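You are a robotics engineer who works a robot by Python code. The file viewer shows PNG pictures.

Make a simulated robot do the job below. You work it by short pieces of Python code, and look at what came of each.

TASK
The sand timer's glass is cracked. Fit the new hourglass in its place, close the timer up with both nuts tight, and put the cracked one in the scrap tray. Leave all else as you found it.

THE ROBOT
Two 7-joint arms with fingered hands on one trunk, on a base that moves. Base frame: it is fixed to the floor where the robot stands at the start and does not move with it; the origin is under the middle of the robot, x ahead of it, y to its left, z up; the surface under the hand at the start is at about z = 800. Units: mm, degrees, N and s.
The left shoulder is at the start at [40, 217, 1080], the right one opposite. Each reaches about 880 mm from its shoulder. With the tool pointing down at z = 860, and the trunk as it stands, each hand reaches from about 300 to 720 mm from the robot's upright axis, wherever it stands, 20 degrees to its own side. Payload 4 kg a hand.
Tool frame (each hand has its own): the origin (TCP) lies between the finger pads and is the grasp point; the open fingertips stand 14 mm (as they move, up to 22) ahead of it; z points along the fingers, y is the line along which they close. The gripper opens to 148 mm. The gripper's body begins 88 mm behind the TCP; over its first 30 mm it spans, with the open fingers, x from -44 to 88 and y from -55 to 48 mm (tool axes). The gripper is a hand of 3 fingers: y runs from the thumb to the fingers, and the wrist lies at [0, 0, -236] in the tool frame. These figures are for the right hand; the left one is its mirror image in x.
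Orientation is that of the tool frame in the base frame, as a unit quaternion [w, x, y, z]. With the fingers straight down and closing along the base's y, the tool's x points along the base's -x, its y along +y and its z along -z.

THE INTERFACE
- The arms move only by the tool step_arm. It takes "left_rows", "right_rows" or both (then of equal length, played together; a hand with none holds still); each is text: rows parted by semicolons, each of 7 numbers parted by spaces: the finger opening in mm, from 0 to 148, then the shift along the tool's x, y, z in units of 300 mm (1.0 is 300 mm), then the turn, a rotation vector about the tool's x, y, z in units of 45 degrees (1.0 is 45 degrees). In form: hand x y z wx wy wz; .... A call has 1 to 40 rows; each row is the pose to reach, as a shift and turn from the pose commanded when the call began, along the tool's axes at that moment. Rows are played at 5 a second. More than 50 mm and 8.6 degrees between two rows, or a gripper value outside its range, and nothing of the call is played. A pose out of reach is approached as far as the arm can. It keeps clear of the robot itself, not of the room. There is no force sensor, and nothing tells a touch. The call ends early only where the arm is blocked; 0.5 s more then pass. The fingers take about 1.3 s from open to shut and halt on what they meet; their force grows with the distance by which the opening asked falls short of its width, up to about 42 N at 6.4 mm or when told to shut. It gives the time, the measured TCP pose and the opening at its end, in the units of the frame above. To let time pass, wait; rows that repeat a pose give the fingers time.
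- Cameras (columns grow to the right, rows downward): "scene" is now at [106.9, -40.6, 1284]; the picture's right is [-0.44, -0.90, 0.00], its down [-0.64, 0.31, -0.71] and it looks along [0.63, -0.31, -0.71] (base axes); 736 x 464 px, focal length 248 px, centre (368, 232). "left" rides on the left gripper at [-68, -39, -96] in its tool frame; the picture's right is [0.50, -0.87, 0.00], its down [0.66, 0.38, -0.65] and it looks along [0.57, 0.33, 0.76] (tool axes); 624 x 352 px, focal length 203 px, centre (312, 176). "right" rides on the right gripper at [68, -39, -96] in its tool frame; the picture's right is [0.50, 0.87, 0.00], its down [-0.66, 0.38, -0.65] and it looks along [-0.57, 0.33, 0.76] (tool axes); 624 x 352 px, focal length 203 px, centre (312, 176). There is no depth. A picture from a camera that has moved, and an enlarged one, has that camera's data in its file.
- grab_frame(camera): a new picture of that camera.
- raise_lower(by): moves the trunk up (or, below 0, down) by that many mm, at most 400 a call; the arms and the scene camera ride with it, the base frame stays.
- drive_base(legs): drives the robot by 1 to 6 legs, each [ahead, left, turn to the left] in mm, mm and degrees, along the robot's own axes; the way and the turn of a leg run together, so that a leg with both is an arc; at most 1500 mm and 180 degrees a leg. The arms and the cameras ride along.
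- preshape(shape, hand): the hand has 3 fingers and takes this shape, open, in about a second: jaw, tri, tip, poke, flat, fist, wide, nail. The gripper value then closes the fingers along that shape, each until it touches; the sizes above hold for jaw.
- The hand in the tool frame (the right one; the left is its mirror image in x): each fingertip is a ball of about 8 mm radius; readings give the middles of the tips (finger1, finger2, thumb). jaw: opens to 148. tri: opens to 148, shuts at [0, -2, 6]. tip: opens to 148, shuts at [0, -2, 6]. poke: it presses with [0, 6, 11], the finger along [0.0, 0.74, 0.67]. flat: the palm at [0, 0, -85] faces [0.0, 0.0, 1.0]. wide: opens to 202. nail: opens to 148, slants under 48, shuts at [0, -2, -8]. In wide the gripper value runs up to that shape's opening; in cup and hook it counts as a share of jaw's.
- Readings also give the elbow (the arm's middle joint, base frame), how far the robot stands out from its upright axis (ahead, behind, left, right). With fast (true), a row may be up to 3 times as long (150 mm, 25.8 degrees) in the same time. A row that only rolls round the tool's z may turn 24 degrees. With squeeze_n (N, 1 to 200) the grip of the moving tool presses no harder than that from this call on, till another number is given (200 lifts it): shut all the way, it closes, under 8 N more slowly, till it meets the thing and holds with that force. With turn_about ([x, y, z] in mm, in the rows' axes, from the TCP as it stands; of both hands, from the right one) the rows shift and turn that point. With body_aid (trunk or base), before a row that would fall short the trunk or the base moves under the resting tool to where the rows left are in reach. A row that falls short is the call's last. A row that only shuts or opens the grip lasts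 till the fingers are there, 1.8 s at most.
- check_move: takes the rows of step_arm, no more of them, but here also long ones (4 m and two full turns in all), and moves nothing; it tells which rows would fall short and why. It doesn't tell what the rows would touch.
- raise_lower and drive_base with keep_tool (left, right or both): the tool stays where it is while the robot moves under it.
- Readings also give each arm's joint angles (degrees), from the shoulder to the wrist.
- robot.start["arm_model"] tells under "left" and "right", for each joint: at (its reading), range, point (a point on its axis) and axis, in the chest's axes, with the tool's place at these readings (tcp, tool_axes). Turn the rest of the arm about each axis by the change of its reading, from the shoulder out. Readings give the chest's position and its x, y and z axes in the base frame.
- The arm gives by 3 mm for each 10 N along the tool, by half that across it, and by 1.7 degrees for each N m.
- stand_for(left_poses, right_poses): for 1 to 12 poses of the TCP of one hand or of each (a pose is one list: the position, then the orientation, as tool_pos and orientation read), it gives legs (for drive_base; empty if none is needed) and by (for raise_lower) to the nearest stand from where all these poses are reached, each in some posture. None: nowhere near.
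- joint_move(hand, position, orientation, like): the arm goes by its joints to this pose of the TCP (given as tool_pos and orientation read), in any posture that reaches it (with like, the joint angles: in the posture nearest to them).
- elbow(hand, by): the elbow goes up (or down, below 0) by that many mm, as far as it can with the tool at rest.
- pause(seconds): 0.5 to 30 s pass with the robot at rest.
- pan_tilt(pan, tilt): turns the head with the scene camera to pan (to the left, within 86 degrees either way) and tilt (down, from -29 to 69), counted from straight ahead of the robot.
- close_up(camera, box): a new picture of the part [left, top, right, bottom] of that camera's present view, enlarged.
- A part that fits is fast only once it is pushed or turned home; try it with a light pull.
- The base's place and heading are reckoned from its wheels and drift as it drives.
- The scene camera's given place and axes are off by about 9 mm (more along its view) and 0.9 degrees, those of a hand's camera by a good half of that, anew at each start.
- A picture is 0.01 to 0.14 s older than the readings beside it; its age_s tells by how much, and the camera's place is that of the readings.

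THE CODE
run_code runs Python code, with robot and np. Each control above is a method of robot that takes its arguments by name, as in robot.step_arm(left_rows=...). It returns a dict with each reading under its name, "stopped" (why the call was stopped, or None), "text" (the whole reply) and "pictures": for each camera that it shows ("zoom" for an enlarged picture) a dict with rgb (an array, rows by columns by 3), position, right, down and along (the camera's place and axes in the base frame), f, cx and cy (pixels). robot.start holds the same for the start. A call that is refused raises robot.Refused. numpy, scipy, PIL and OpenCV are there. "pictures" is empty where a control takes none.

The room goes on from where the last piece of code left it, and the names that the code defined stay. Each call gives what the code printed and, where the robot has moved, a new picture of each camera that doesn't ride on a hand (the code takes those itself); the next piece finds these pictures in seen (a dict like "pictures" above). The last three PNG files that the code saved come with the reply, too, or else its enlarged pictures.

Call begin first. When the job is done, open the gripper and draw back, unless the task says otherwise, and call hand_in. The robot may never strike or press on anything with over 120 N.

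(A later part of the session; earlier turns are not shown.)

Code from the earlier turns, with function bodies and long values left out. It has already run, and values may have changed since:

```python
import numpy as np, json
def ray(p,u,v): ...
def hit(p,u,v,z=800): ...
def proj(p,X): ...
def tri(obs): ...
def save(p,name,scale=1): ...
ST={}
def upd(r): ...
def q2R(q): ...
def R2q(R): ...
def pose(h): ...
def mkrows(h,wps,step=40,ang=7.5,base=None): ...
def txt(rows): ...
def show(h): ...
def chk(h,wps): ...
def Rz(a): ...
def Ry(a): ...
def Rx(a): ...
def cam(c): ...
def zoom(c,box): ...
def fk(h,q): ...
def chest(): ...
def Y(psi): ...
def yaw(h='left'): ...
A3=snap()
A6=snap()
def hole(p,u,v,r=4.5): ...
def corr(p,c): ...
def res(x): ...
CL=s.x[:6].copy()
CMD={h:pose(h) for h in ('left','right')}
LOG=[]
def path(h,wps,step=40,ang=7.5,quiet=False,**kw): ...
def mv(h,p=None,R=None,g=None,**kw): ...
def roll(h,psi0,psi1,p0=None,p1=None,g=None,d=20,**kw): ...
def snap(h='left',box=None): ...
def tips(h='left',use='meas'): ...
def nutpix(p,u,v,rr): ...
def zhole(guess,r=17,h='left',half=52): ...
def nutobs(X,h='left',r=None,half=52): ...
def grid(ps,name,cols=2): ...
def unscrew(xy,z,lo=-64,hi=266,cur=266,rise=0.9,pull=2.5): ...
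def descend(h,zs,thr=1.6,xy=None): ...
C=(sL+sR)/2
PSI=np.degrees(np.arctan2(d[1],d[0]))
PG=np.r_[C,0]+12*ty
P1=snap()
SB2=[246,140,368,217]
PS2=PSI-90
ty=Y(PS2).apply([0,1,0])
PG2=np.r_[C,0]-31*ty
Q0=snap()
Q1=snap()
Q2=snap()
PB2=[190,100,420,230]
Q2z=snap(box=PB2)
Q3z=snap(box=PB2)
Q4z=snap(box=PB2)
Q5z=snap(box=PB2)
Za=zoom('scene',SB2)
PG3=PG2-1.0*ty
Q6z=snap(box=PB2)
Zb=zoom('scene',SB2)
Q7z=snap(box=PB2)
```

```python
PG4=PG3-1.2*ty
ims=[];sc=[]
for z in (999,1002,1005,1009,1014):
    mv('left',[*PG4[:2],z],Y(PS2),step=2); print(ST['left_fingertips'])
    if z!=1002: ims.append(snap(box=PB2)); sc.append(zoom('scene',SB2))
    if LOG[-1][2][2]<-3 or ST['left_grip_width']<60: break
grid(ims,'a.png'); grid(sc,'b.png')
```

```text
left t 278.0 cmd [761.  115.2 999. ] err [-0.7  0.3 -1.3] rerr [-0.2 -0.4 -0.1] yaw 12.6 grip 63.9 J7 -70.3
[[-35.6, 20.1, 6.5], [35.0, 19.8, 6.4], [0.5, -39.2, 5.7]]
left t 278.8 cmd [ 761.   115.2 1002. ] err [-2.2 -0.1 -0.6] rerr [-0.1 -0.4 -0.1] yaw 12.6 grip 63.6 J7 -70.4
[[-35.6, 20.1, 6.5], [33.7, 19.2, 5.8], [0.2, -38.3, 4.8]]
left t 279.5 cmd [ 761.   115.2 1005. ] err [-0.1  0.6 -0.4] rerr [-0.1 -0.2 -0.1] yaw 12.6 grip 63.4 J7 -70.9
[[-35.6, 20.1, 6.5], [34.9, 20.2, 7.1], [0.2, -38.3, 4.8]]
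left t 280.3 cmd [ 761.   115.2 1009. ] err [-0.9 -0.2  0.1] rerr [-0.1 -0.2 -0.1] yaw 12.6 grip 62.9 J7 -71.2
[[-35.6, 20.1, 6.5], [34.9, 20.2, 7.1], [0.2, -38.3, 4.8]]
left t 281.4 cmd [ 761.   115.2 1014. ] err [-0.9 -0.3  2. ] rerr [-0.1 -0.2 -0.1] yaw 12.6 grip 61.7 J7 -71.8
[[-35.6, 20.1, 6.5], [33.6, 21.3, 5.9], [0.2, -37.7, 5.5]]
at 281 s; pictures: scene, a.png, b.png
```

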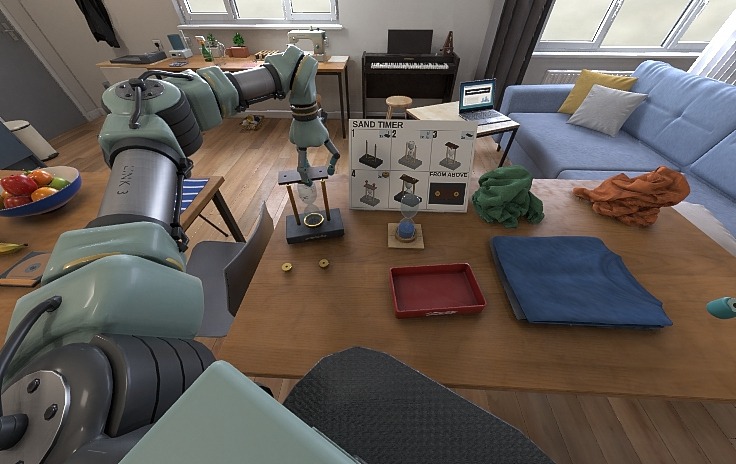

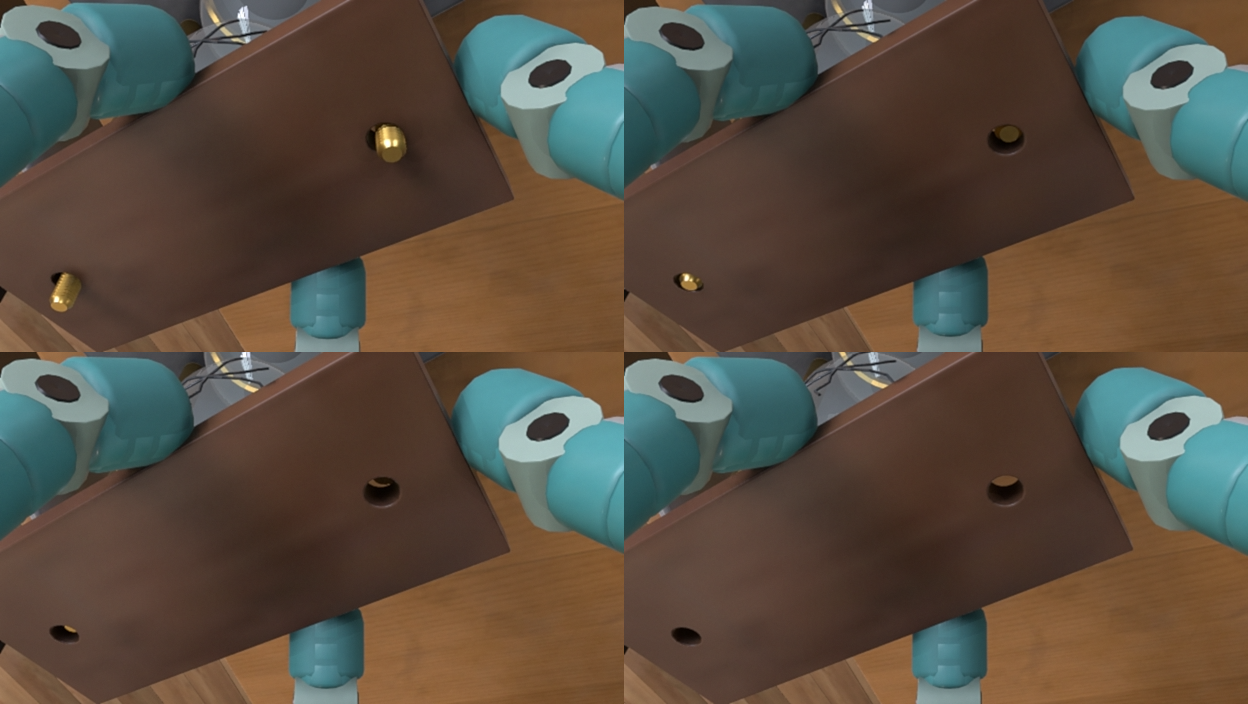

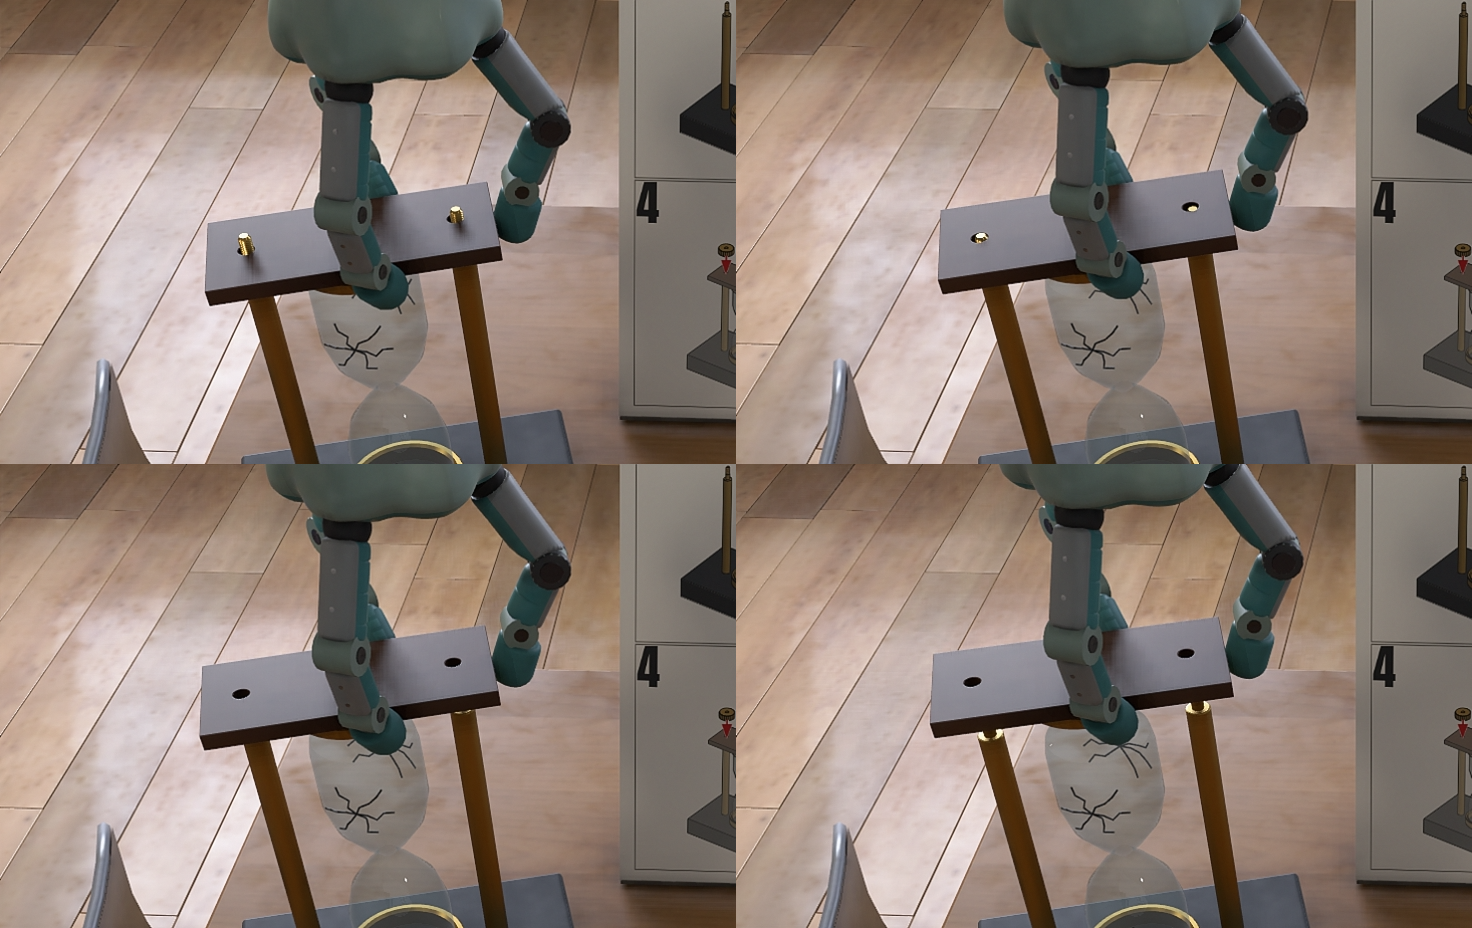

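```python
REFplate=ims[1]; REFplate2=ims[-1]
mv('left',[*PG4[:2],1045],Y(PS2),step=6); print(ST['left_fingertips'])
a1=snap(box=PB2); s1=zoom('scene',SB2)
if ST['left_grip_width']>58:
    mv('left',[500,110,1040],Y(PS2),step=18)
    mv('left',[500,110,850],Y(PS2),step=18)
    mv('left',[500,110,828],Y(PS2),step=8)
a2=snap(box=PB2)
S=cam('scene');u,v=proj(S,[495,135,830])
s2=zoom('scene',[u-61,v-45,u+61,v+32])
grid([a1,a2],'a.png'); grid([s1,s2],'b.png')
```

```text
left t 283.2 cmd [ 761.   115.2 1045. ] err [ 0.3  1.2 -1.4] rerr [-0.1 -0.2 -0.1] yaw 12.6 grip 61.7 J7 -74.9
[[-35.6, 20.1, 6.5], [33.6, 21.3, 5.9], [0.2, -37.7, 5.5]]
left t 286.6 cmd [ 500.  110. 1040.] err [-0.7  1.8 -0.6] rerr [ 0.  -0.3 -0.1] yaw 12.6 grip 63.6 J7 -28.4
left t 289.3 cmd [500. 110. 850.] err [-0.6  0.6 -1.4] rerr [ 0.  -0.1 -0.1] yaw 12.6 grip 63.6 J7 -10.8
left t 290.4 cmd [500. 110. 828.] err [-1.5  1.6 -0.5] rerr [-0.1 -0.1 -0.1] yaw 12.6 grip 63.6 J7 -8.9
at 290 s; pictures: scene, a.png, b.png
```

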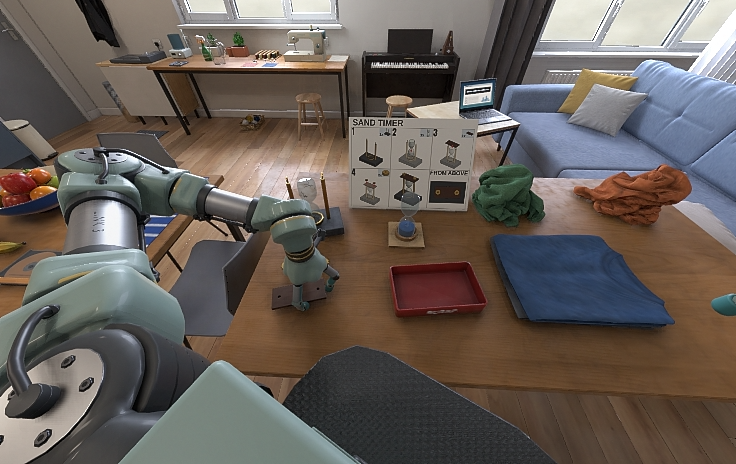

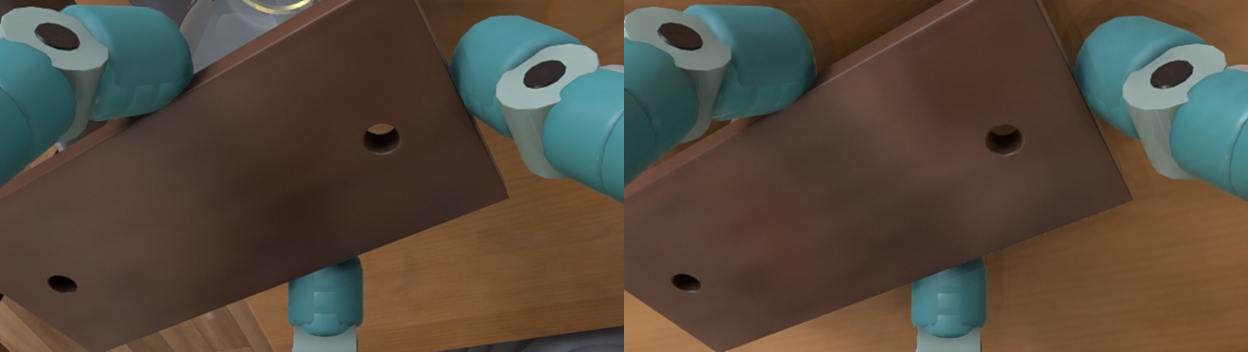

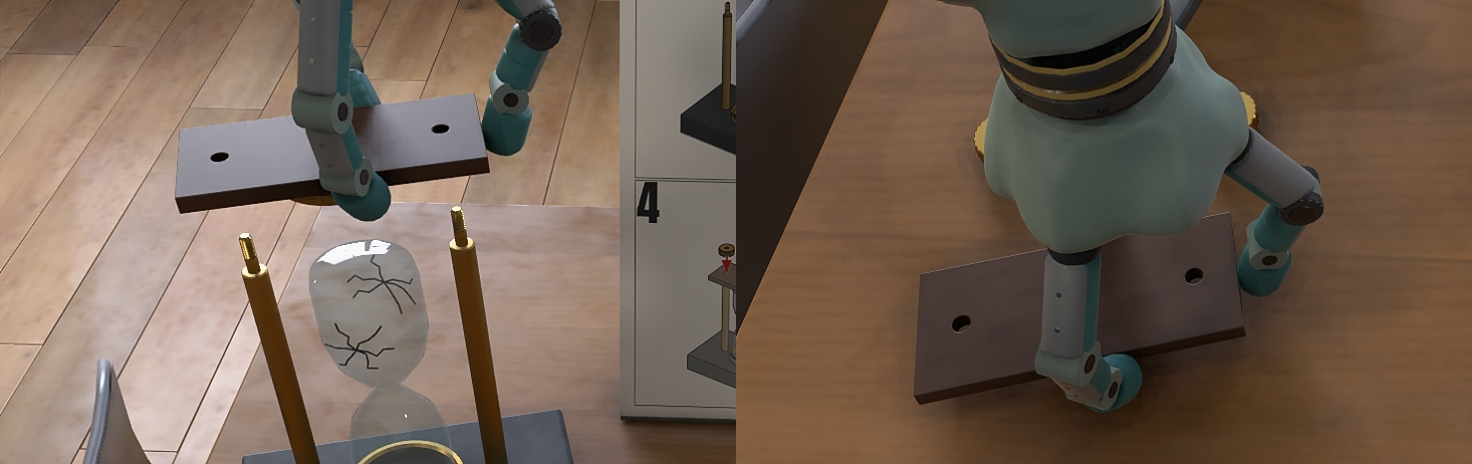

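```python
ims=[]
es=[]
for z in (824,821,819,817,815.5,814):
    mv('left',[500,110,z],Y(PS2)); es.append(LOG[-1][2][2])
    ims.append(snap(box=PB2))
    if es[-1]>1.6: break
grid(ims,'a.png')
save(zoom('scene',[u-61,v-45,u+61,v+32]),'b.png')
```

```text
left t 290.9 cmd [500. 110. 824.] err [-1.5  1.4 -1.6] rerr [ 0.  -0.2 -0.1] yaw 12.6 grip 63.6 J7 -8.5
left t 291.5 cmd [500. 110. 821.] err [-0.3  0.8  0.6] rerr [-0.1 -0.1 -0.1] yaw 12.6 grip 63.6 J7 -8.2
left t 292.0 cmd [500. 110. 819.] err [-1.5  0.3 -1.1] rerr [-0.1 -0.1 -0.1] yaw 12.6 grip 63.6 J7 -8.0
left t 292.6 cmd [500. 110. 817.] err [-1.4  1.2 -0.4] rerr [-0.1 -0.1 -0.1] yaw 12.6 grip 63.6 J7 -7.8
left t 293.0 cmd [500.  110.  815.5] err [-2.2 -0.1  0.2] rerr [-0.1 -0.1 -0.1] yaw 12.6 grip 63.6 J7 -7.6
left t 293.4 cmd [500. 110. 814.] err [-2.3 -0.1  1.7] rerr [-0.1 -0.1 -0.1] yaw 12.6 grip 63.6 J7 -7.7
at 293 s; pictures: scene, a.png, b.png
```

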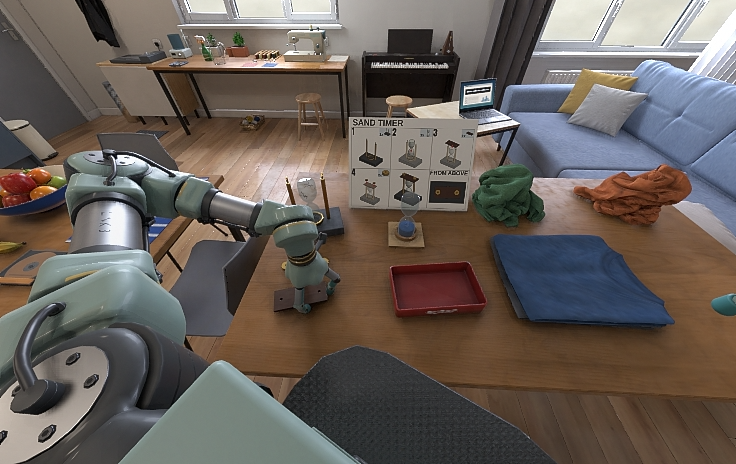

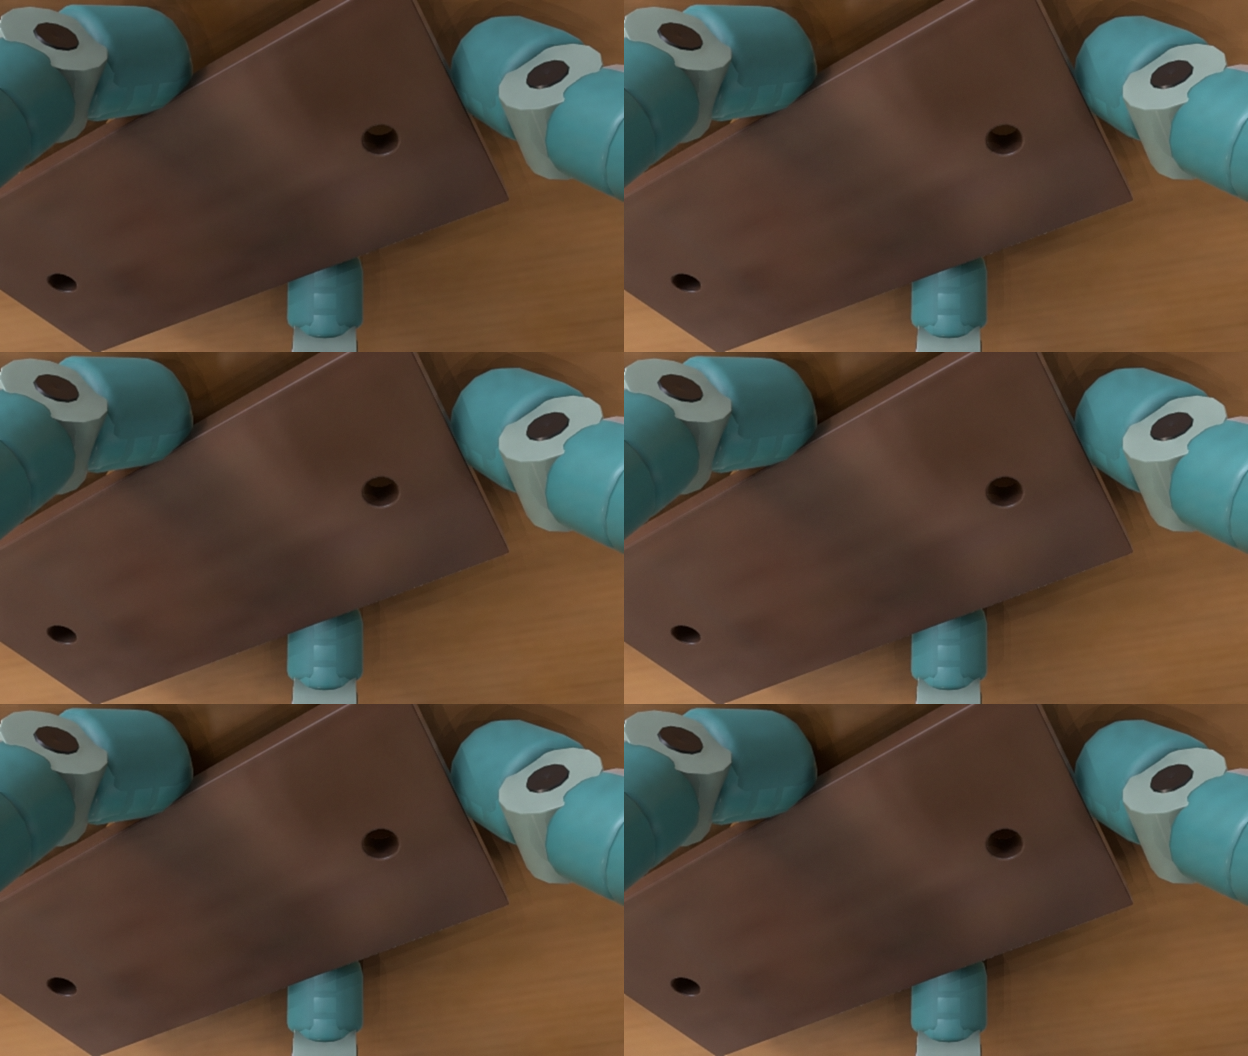

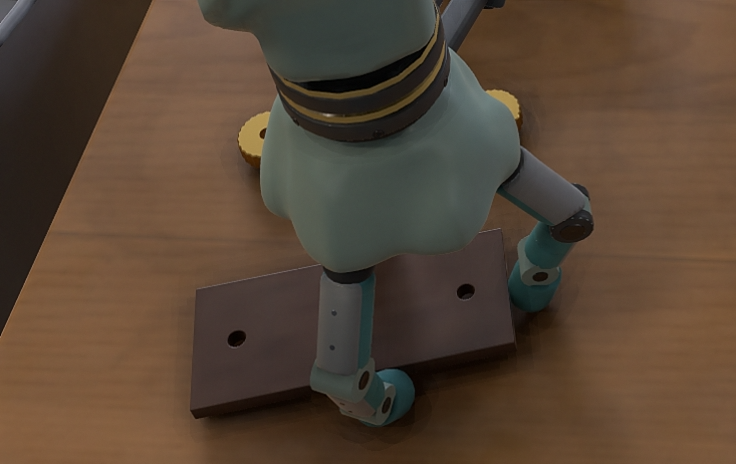

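```python
mv('left',[500,110,816.2],Y(PS2),quiet=True)
mv('left',g=70,quiet=True); mv('left',g=90,quiet=True); upd(robot.pause(seconds=0.5))
PT0=snap(box=PB2)
mv('left',[500,110,860],Y(PS2),step=12,quiet=True)
PT1=snap()
mv('left',[500,110,1050],Y(PS2),step=40,quiet=True)
mv('left',[*C,1050],Y(PS2),step=40)
GB=[212,60,412,230]
G1=snap(box=GB)
roll('left',PS2,PS2+90,d=15); G2=snap(box=GB)
roll('left',PS2+90,PS2+180,d=15); G3=snap(box=GB)
grid([PT0,PT1],'a.png'); grid([G1,G2,G3],'b.png',cols=3)
save(zoom('scene',[260,150,360,250]),'c.png',1.6)
```

```text
left t 302.5 cmd [ 753.7  147.6 1050. ] err [-0.1  1.8  1.1] rerr [ 0.  -0.2 -0.1] yaw 12.6 grip 88.8 J7 -78.1
left t 304.7 cmd [ 753.7  147.6 1050. ] err [-0.6 -0.6  0.4] rerr [ 0.  -0.3 -0.1] yaw 102.7 grip 88.8 J7 10.2
left t 306.6 cmd [ 753.7  147.6 1050. ] err [-0.6  0.5  0.2] rerr [ 0.1  0.1 -0.2] yaw -167.5 grip 88.8 J7 96.8
at 307 s; pictures: scene, a.png, b.png, c.png
```

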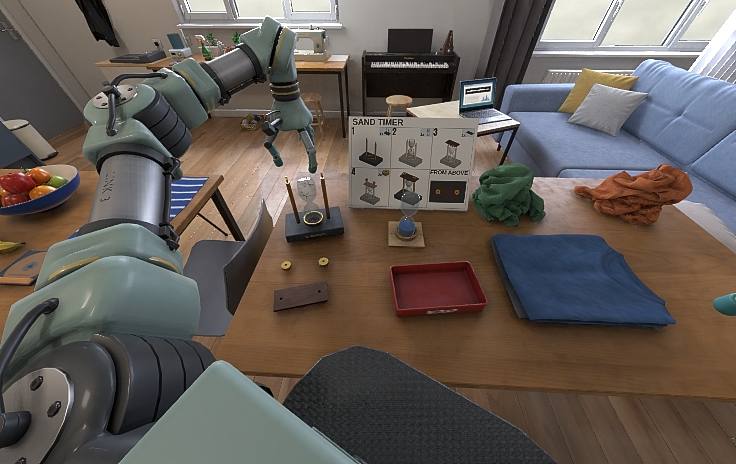

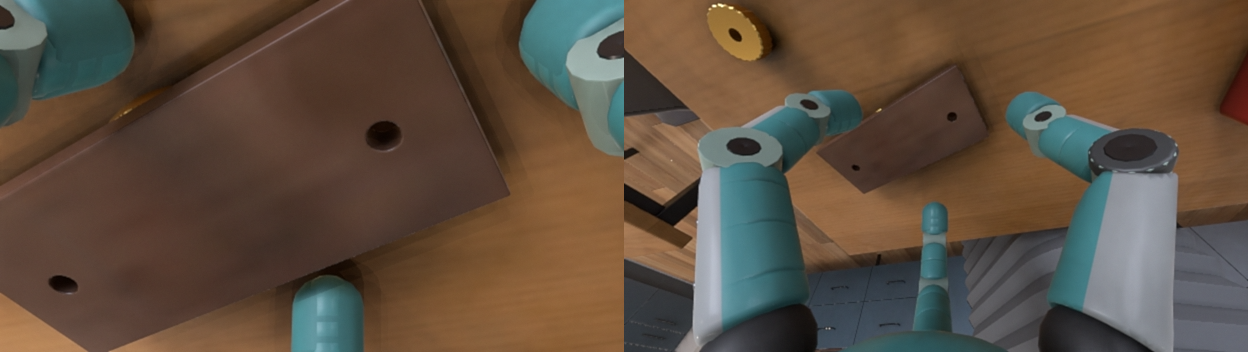

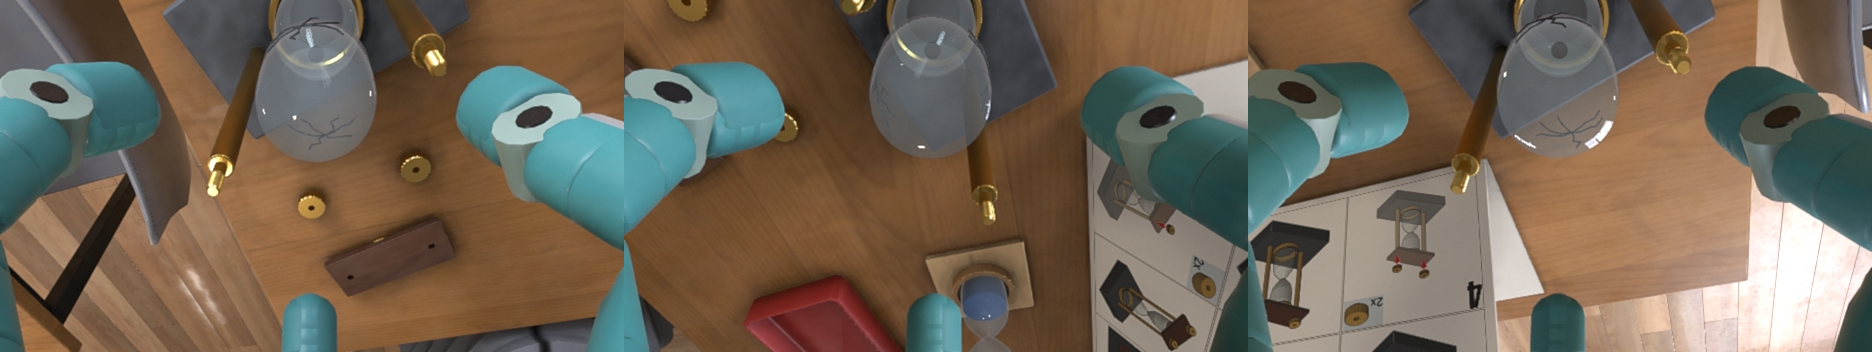

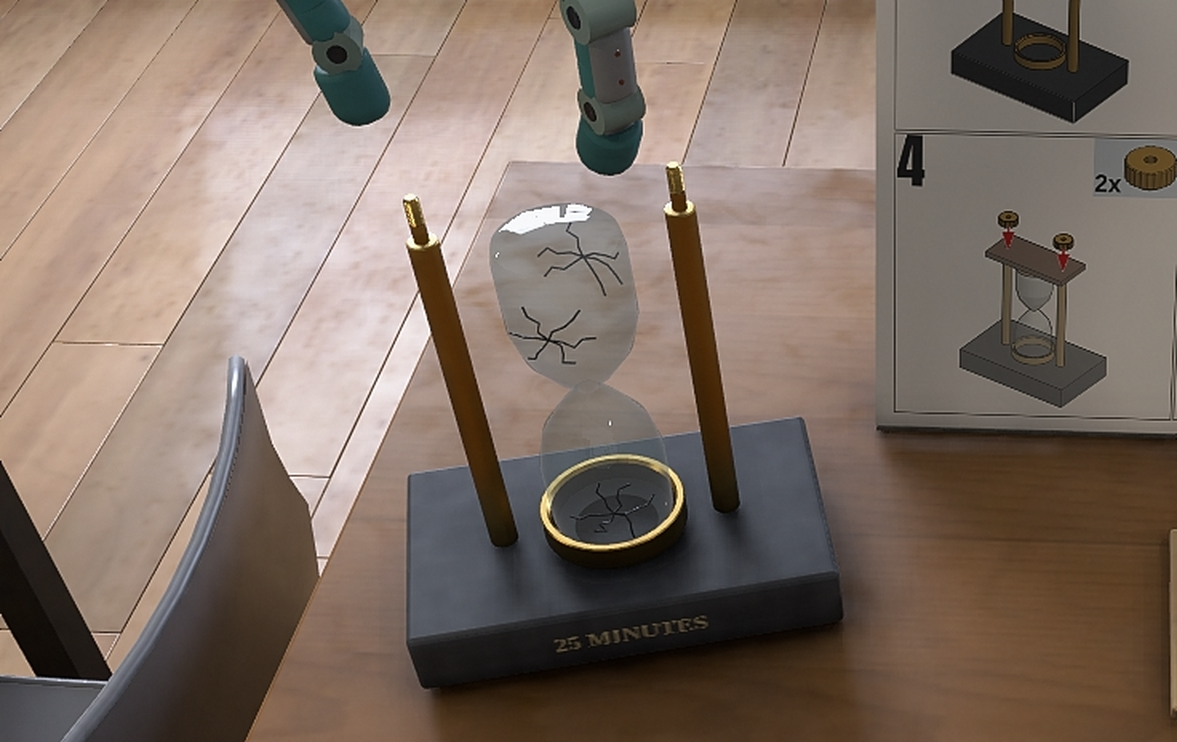

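```python
roll('left',PS2+180,PSI,d=15,g=70)
mv('left',[*C,1010],Y(PSI),step=10)
g0=snap(box=[182,60,442,260]); s0=zoom('scene',SB2)
mv('left',[*C,988],Y(PSI),step=6)
g1=snap(box=[182,60,442,260]); s1=zoom('scene',SB2)
grid([g0,g1],'a.png'); grid([s0,s1],'b.png')
```

```text
left t 308.6 cmd [ 753.7  147.6 1050. ] err [-0.5  0.2  0.7] rerr [ 0.2  0.1 -0.4] yaw 102.3 grip 69.3 J7 9.9
left t 309.8 cmd [ 753.6  147.6 1010. ] err [-0.1 -0.9  0.9] rerr [ 0.2  0.1 -0.3] yaw 102.5 grip 69.3 J7 14.3
left t 311.0 cmd [753.6 147.6 988. ] err [-2.2 -0.5 -0.3] rerr [ 0.2  0.1 -0.3] yaw 102.5 grip 69.3 J7 16.8
at 311 s; pictures: scene, a.png, b.png
```

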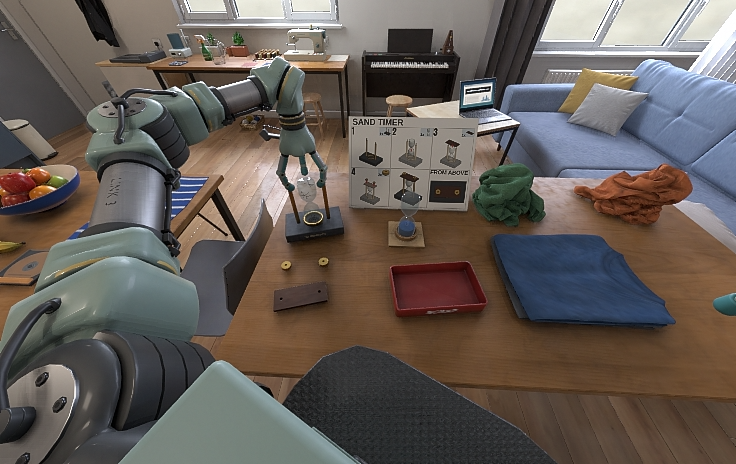

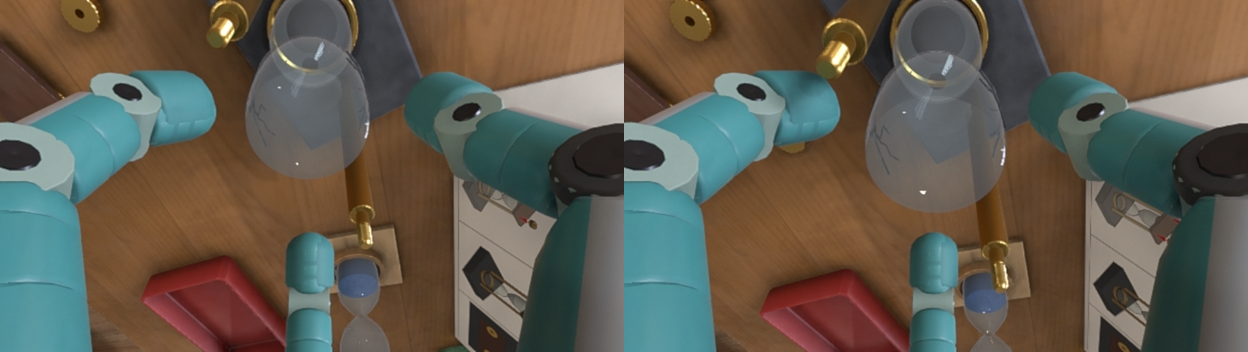

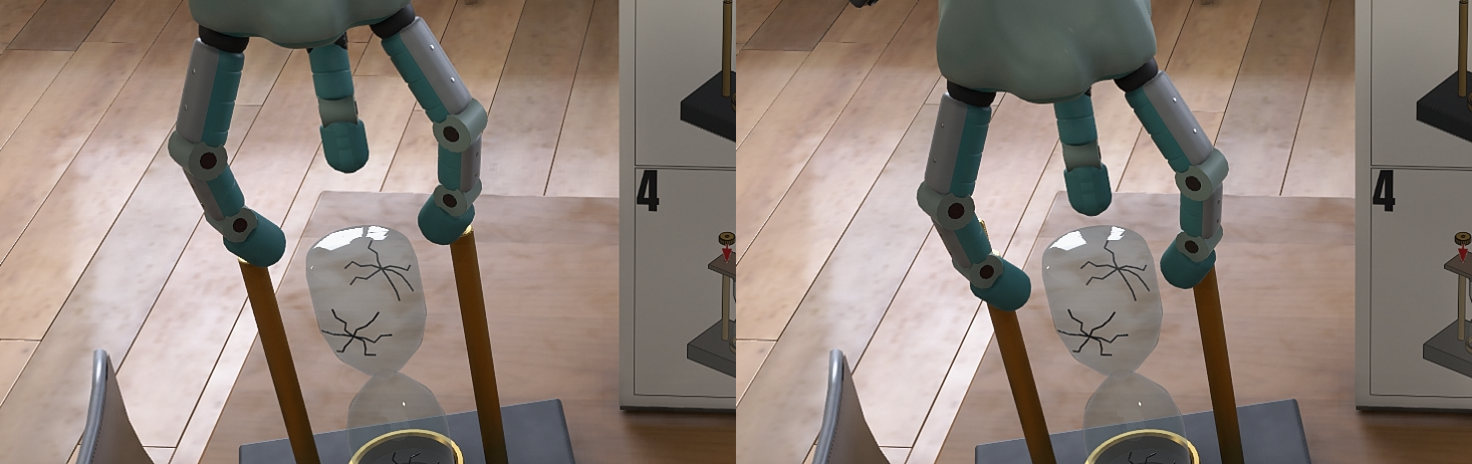

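```python
GB2=[182,40,442,240]
mv('left',[*C,968],Y(PSI),step=5)
g0=snap(box=GB2)
mv('left',g=60,quiet=True)
mv('left',g=0,squeeze_n=7); upd(robot.pause(seconds=1.0)); print(ST['left_fingertips'],ST['left_grip_width'],pose('left')[0]-CMD['left'][0])
g1=snap(box=GB2); SB3=[260,150,360,250]; s0=zoom('scene',SB3)
mv('left',[*C,975],Y(PSI),step=3)
mv('left',[*C,990],Y(PSI),step=4); print(ST['left_fingertips'])
g2=snap(box=GB2); s1=zoom('scene',SB3)
grid([g0,g1,g2],'a.png'); grid([s0,s1],'b.png')
OLDREF=(g1,g2)
```

```text
left t 312.2 cmd [753.6 147.6 968. ] err [-1.8 -0.1  0.3] rerr [ 0.2  0.1 -0.3] yaw 102.5 grip 69.3 J7 18.4
left t 314.5 cmd [753.6 147.6 968. ] err [-1.8  0.   0.4] rerr [ 0.2  0.1 -0.3] yaw 102.5 grip 46.1 J7 18.4
[[-26.2, 14.5, 6.0], [27.7, 14.9, 6.3], [0.0, -31.0, 6.6]] 46.0 [-1.8 -0.1  0.4]
left t 316.5 cmd [753.6 147.6 975. ] err [1.2 0.5 0.3] rerr [ 0.2  0.  -0.3] yaw 102.5 grip 46.0 J7 17.6
left t 317.6 cmd [753.6 147.6 990. ] err [-1.1  1.1 -0.7] rerr [ 0.1  0.1 -0.3] yaw 102.5 grip 46.0 J7 16.3
[[-26.2, 14.5, 6.0], [27.7, 14.9, 6.3], [0.0, -31.0, 6.6]]
at 318 s; pictures: scene, a.png, b.png
```

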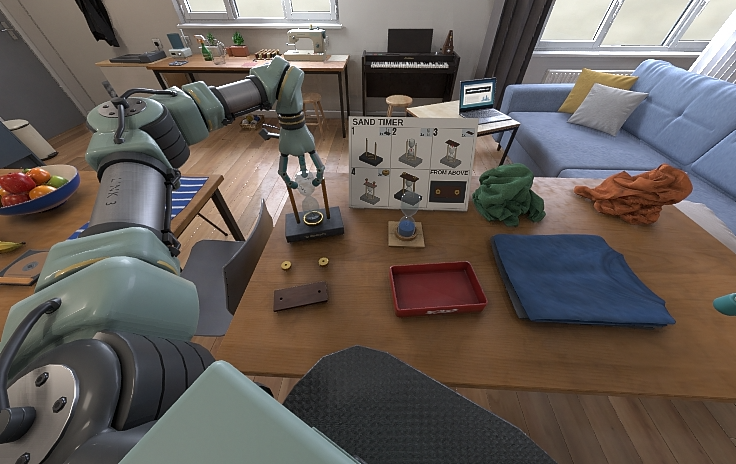

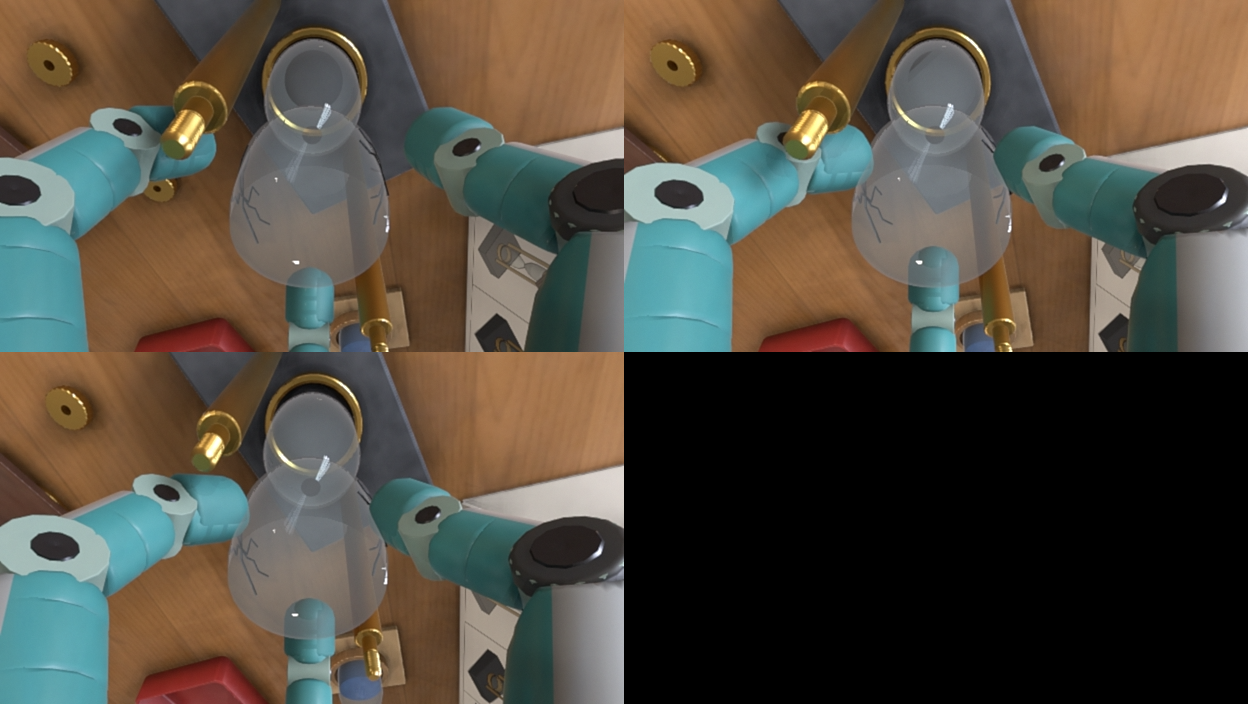

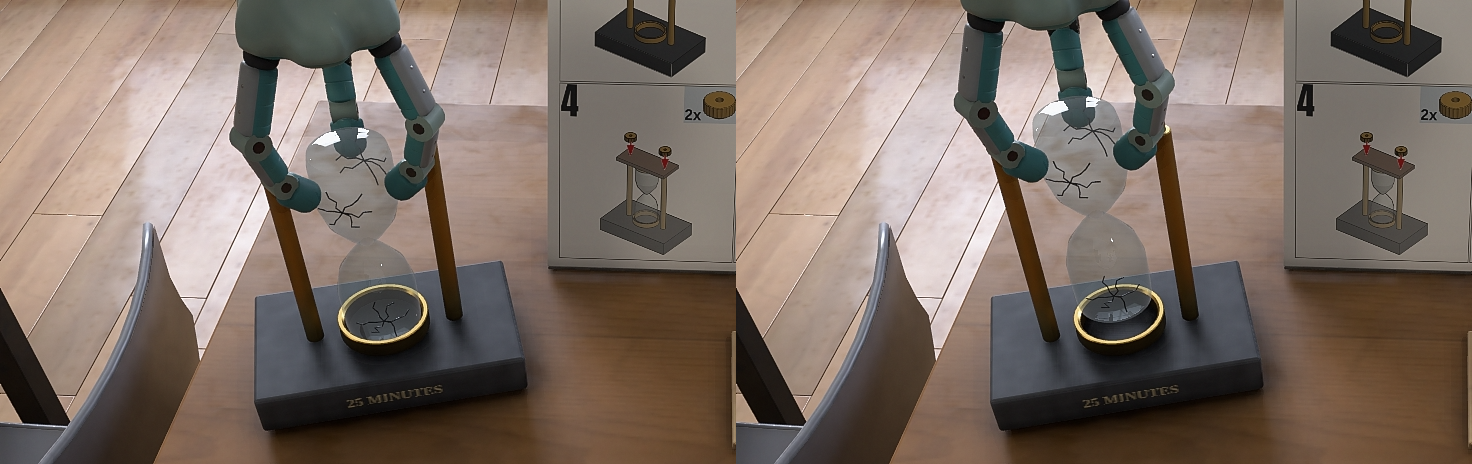

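```python
mv('left',[*C,1030],Y(PSI),step=8)
out=C+100*Y(PSI).apply([0,1,0])[:2]
mv('left',[*out,1030],Y(PSI),step=12)
S=cam('scene')
for n,(u,v) in dict(BL=(391,264),BR=(470,261),FR=(488,302),FL=(393,310)).items(): print(n,hit(S,u,v,835))
mv('left',[510,-205,1030],Y(PSI),step=20)
T0=snap(); save(T0,'a.png',1.6)
save(zoom('scene',[370,200,520,330]),'b.png',1.4)
```

```text
left t 319.1 cmd [ 753.6  147.6 1030. ] err [-0.6  0.1  1.3] rerr [ 0.2  0.1 -0.3] yaw 102.5 grip 46.0 J7 12.2
left t 321.4 cmd [ 656.1  125.5 1030. ] err [-0.7  1.5  0.9] rerr [ 0.2  0.1 -0.2] yaw 102.6 grip 47.1 J7 31.6
BL [567.5 -86.3 835. ]
BR [ 579.6 -299.1  835. ]
FR [ 458.5 -307.4  835. ]
FL [436.2 -83.7 835. ]
left t 326.3 cmd [ 510. -205. 1030.] err [-3.6  0.1  0.5] rerr [-0.1  0.1 -0.1] yaw 102.7 grip 47.1 J7 78.3
at 326 s; pictures: scene, a.png, b.png
```

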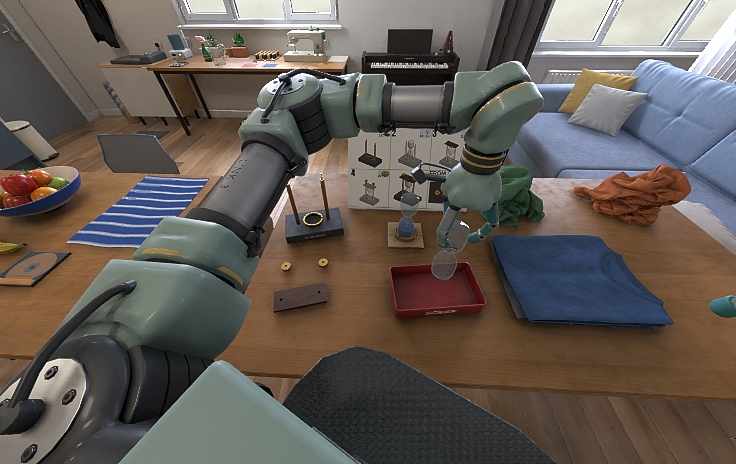

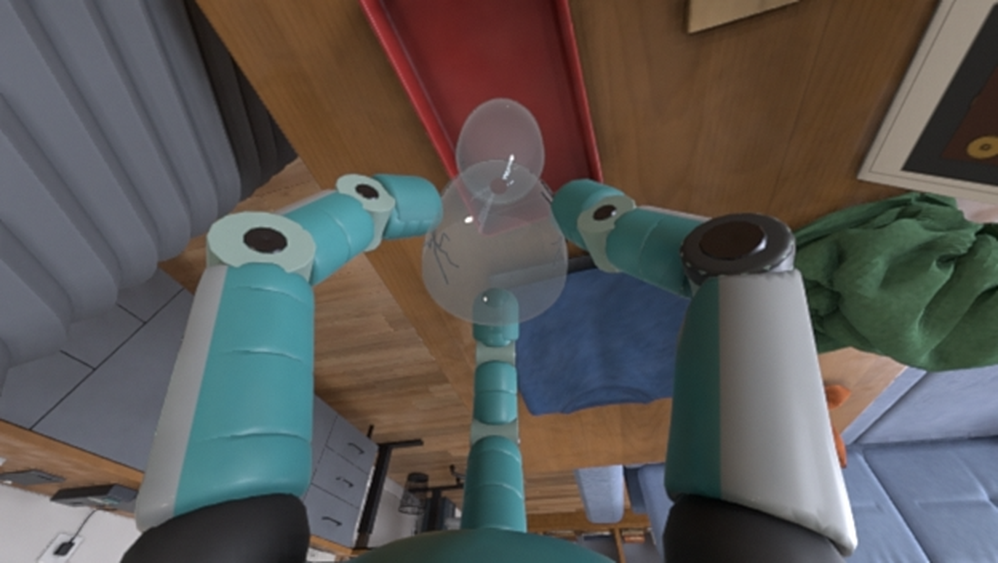

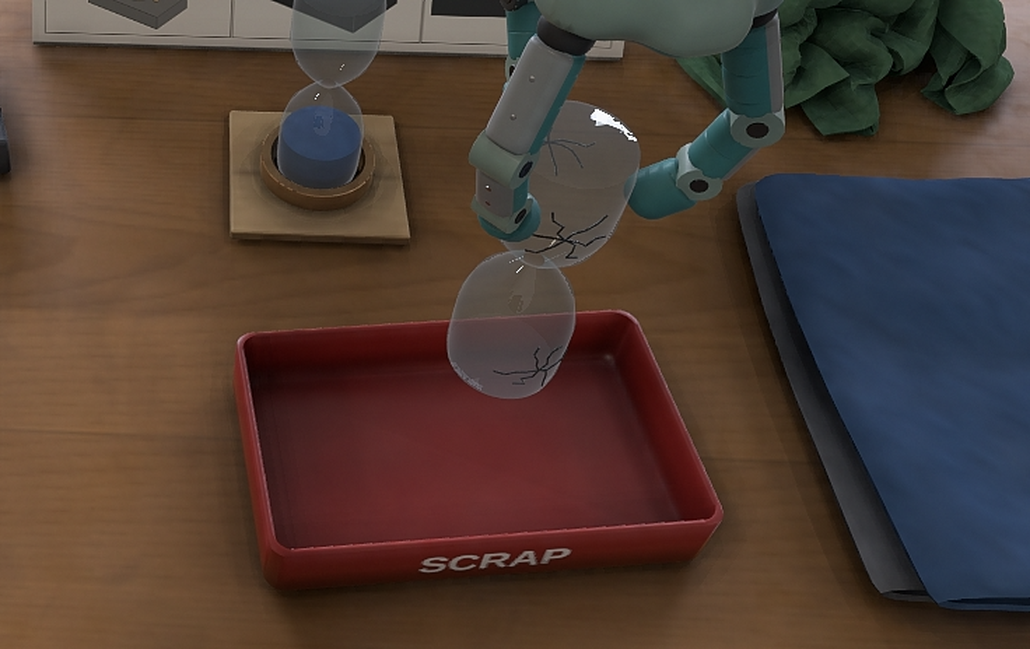

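```python
q=corr(T0,CL)
for u,v in [(362,0),(450,180),(568,0),(603,180)]: print(hit(q,u/1.6,v/1.6,835))
mv('left',[518,-200,990],Y(PSI),step=12)
T1=snap(); q=corr(T1,CL)
mv('left',[518,-200,952],Y(PSI),step=8)
T2=snap()
grid([T1,T2],'a.png'); save(zoom('scene',[370,200,520,330]),'b.png',1.4)
```

```text
[ 439.2 -110.1  835. ]
[ 446.3 -246.3  835. ]
[ 572.9 -151.4  835. ]
[ 583.7 -288.3  835. ]
left t 327.6 cmd [ 518. -200.  990.] err [-1.9  0.7 -1.1] rerr [-0.1  0.1 -0.1] yaw 102.7 grip 46.9 J7 79.7
left t 329.0 cmd [ 518. -200.  952.] err [-1.2  0.1  0.3] rerr [-0.1  0.1 -0.1] yaw 102.7 grip 46.8 J7 81.7
at 329 s; pictures: scene, a.png, b.png
```

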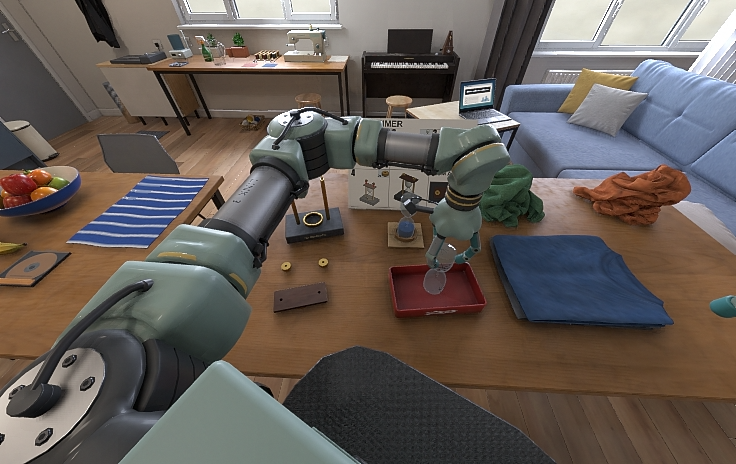

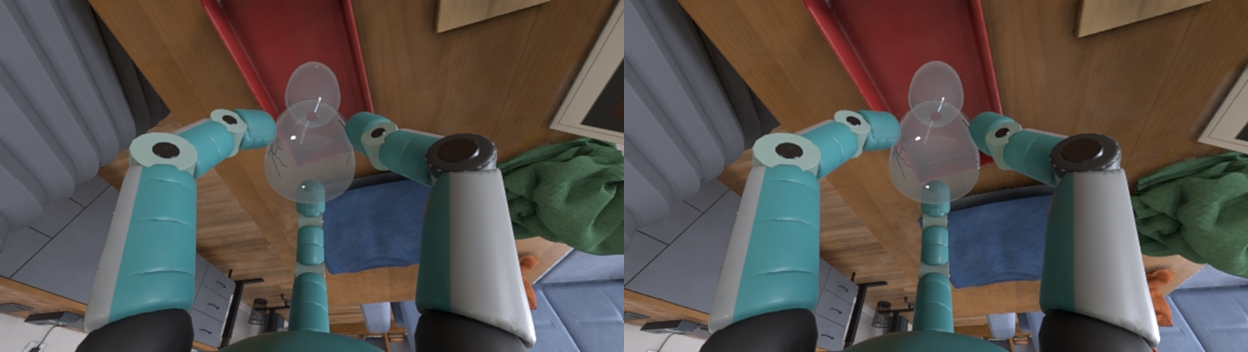

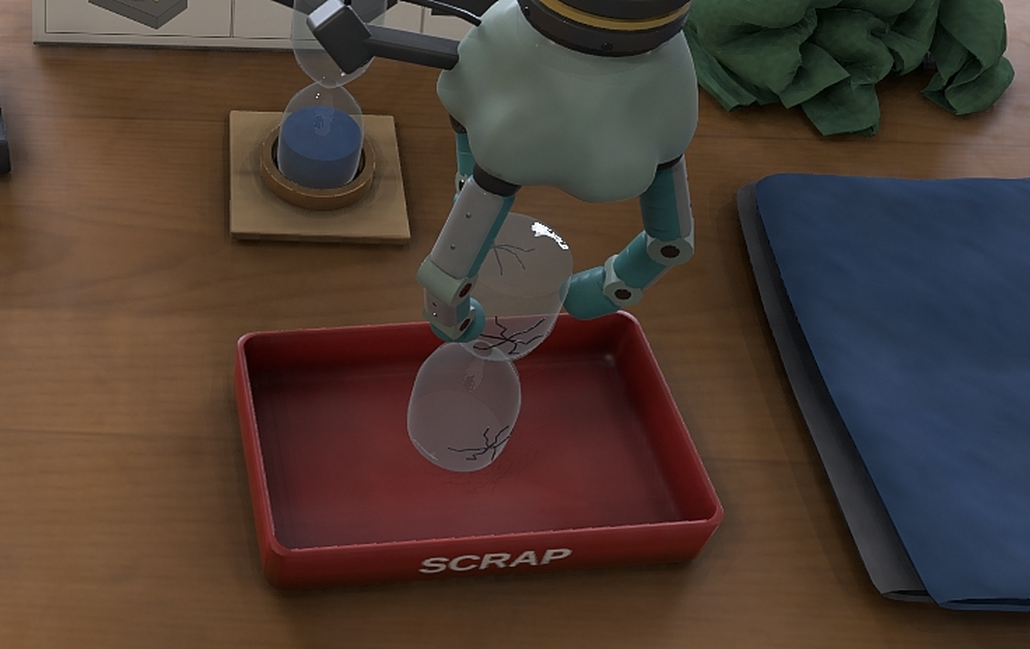

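```python
mv('left',[513,-200,950],Y(PSI),step=4)
zt=descend('left',np.arange(948,931,-1.5),thr=1.5)
print(zt)
T3=snap(box=GB2)
grid([OLDREF[1],T3],'a.png'); save(zoom('scene',[385,225,495,325]),'b.png',1.4)
```

```text
left t 329.7 cmd [ 513. -200.  950.] err [-0.7  1.7  0.1] rerr [-0.1 -0.1 -0.1] yaw 102.7 grip 46.8 J7 82.8
  z 948.0 meas 948.4 err [-2.6  0.2  0.4] grip 46.8
  z 946.5 meas 946.8 err [-2.7  0.3  0.3] grip 46.8
  z 945.0 meas 945.2 err [-1.7  0.   0.2] grip 46.9
  z 943.5 meas 942.3 err [-2.2  0.8 -1.2] grip 46.9
  z 942.0 meas 941.4 err [-2.6 -0.4 -0.6] grip 46.9
  z 940.5 meas 941.2 err [-2.2  0.7  0.7] grip 46.9
  z 939.0 meas 938.6 err [-1.  -0.4 -0.4] grip 46.9
  z 937.5 meas 938.5 err [-1.  -0.4  1. ] grip 46.9
  z 936.0 meas 937.2 err [-2.7  0.7  1.2] grip 46.9
  z 934.5 meas 936.9 err [-2.6  0.7  2.4] grip 47.3
936.9
at 335 s; pictures: scene, a.png, b.png
```

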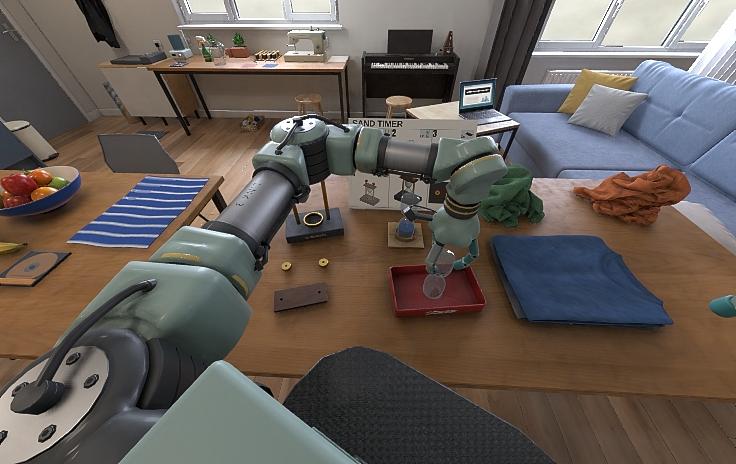

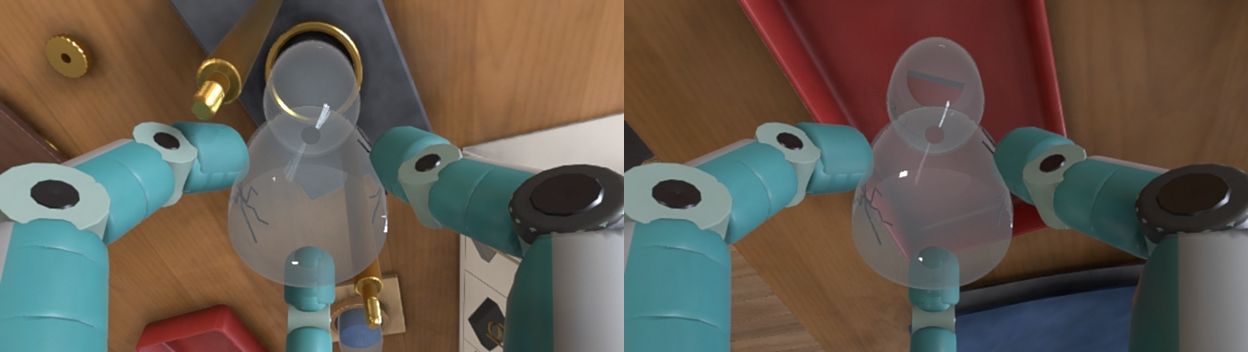

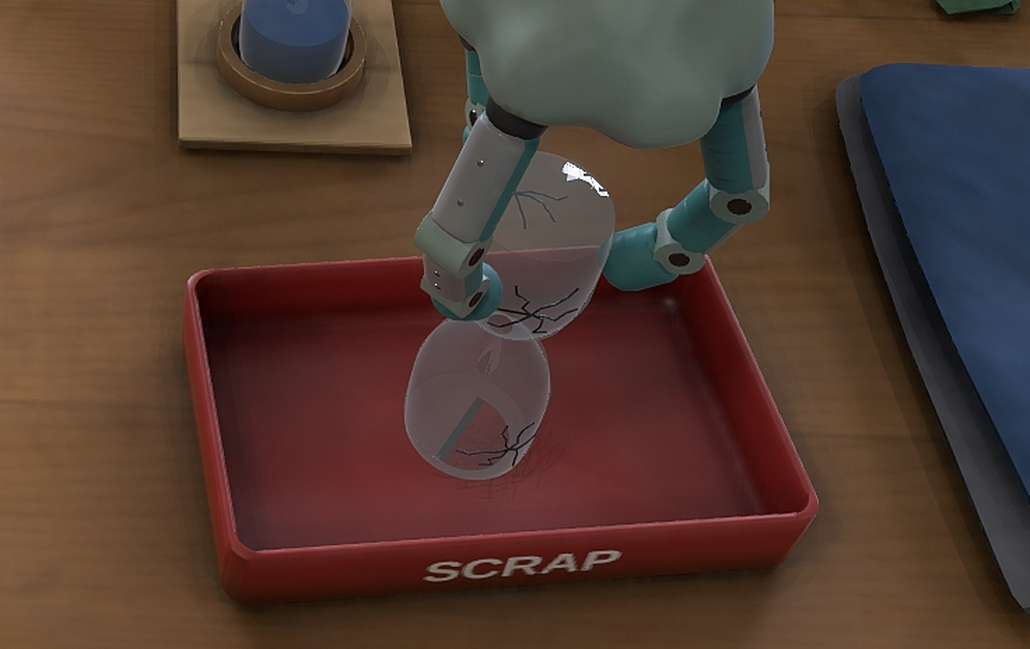

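```python
mv('left',[513,-200,937],Y(PSI),quiet=True)
for g in (52,58,76): mv('left',g=g,quiet=True)
upd(robot.pause(seconds=0.7))
T4=snap(box=GB2)
mv('left',[513,-200,1030],Y(PSI),step=12)
s0=zoom('scene',[385,205,495,325])
# new glass estimate from earlier hand pictures
print('newglass neck',tri([(corr(P1,CL),965-624,219),(corr(A6,CL),392/1.6,289/1.6),(corr(A3,CL),546/1.6,336/1.6)]))
chk('left',[([700,-145,1020],Y(PSI),76),([700,-145,940],Y(PSI),76)])
grid([T4,s0],'a.png')
```

```text
left t 340.6 cmd [ 513. -200. 1030.] err [-1.1  3.   0.1] rerr [-0.1  0.1 -0.1] yaw 102.7 grip 75.8 J7 78.1
newglass neck (array([ 722.1, -137.2,  889.5]), [np.float64(3.4), np.float64(1.2), np.float64(2.2)])
every row is in reach
left fingertips at the last pose, as now bent (base frame): [[669.0, -114.0, 934.0], [686.0, -191.0, 934.0], [745.0, -137.0, 934.0]]
at 341 s; pictures: scene, a.png
```

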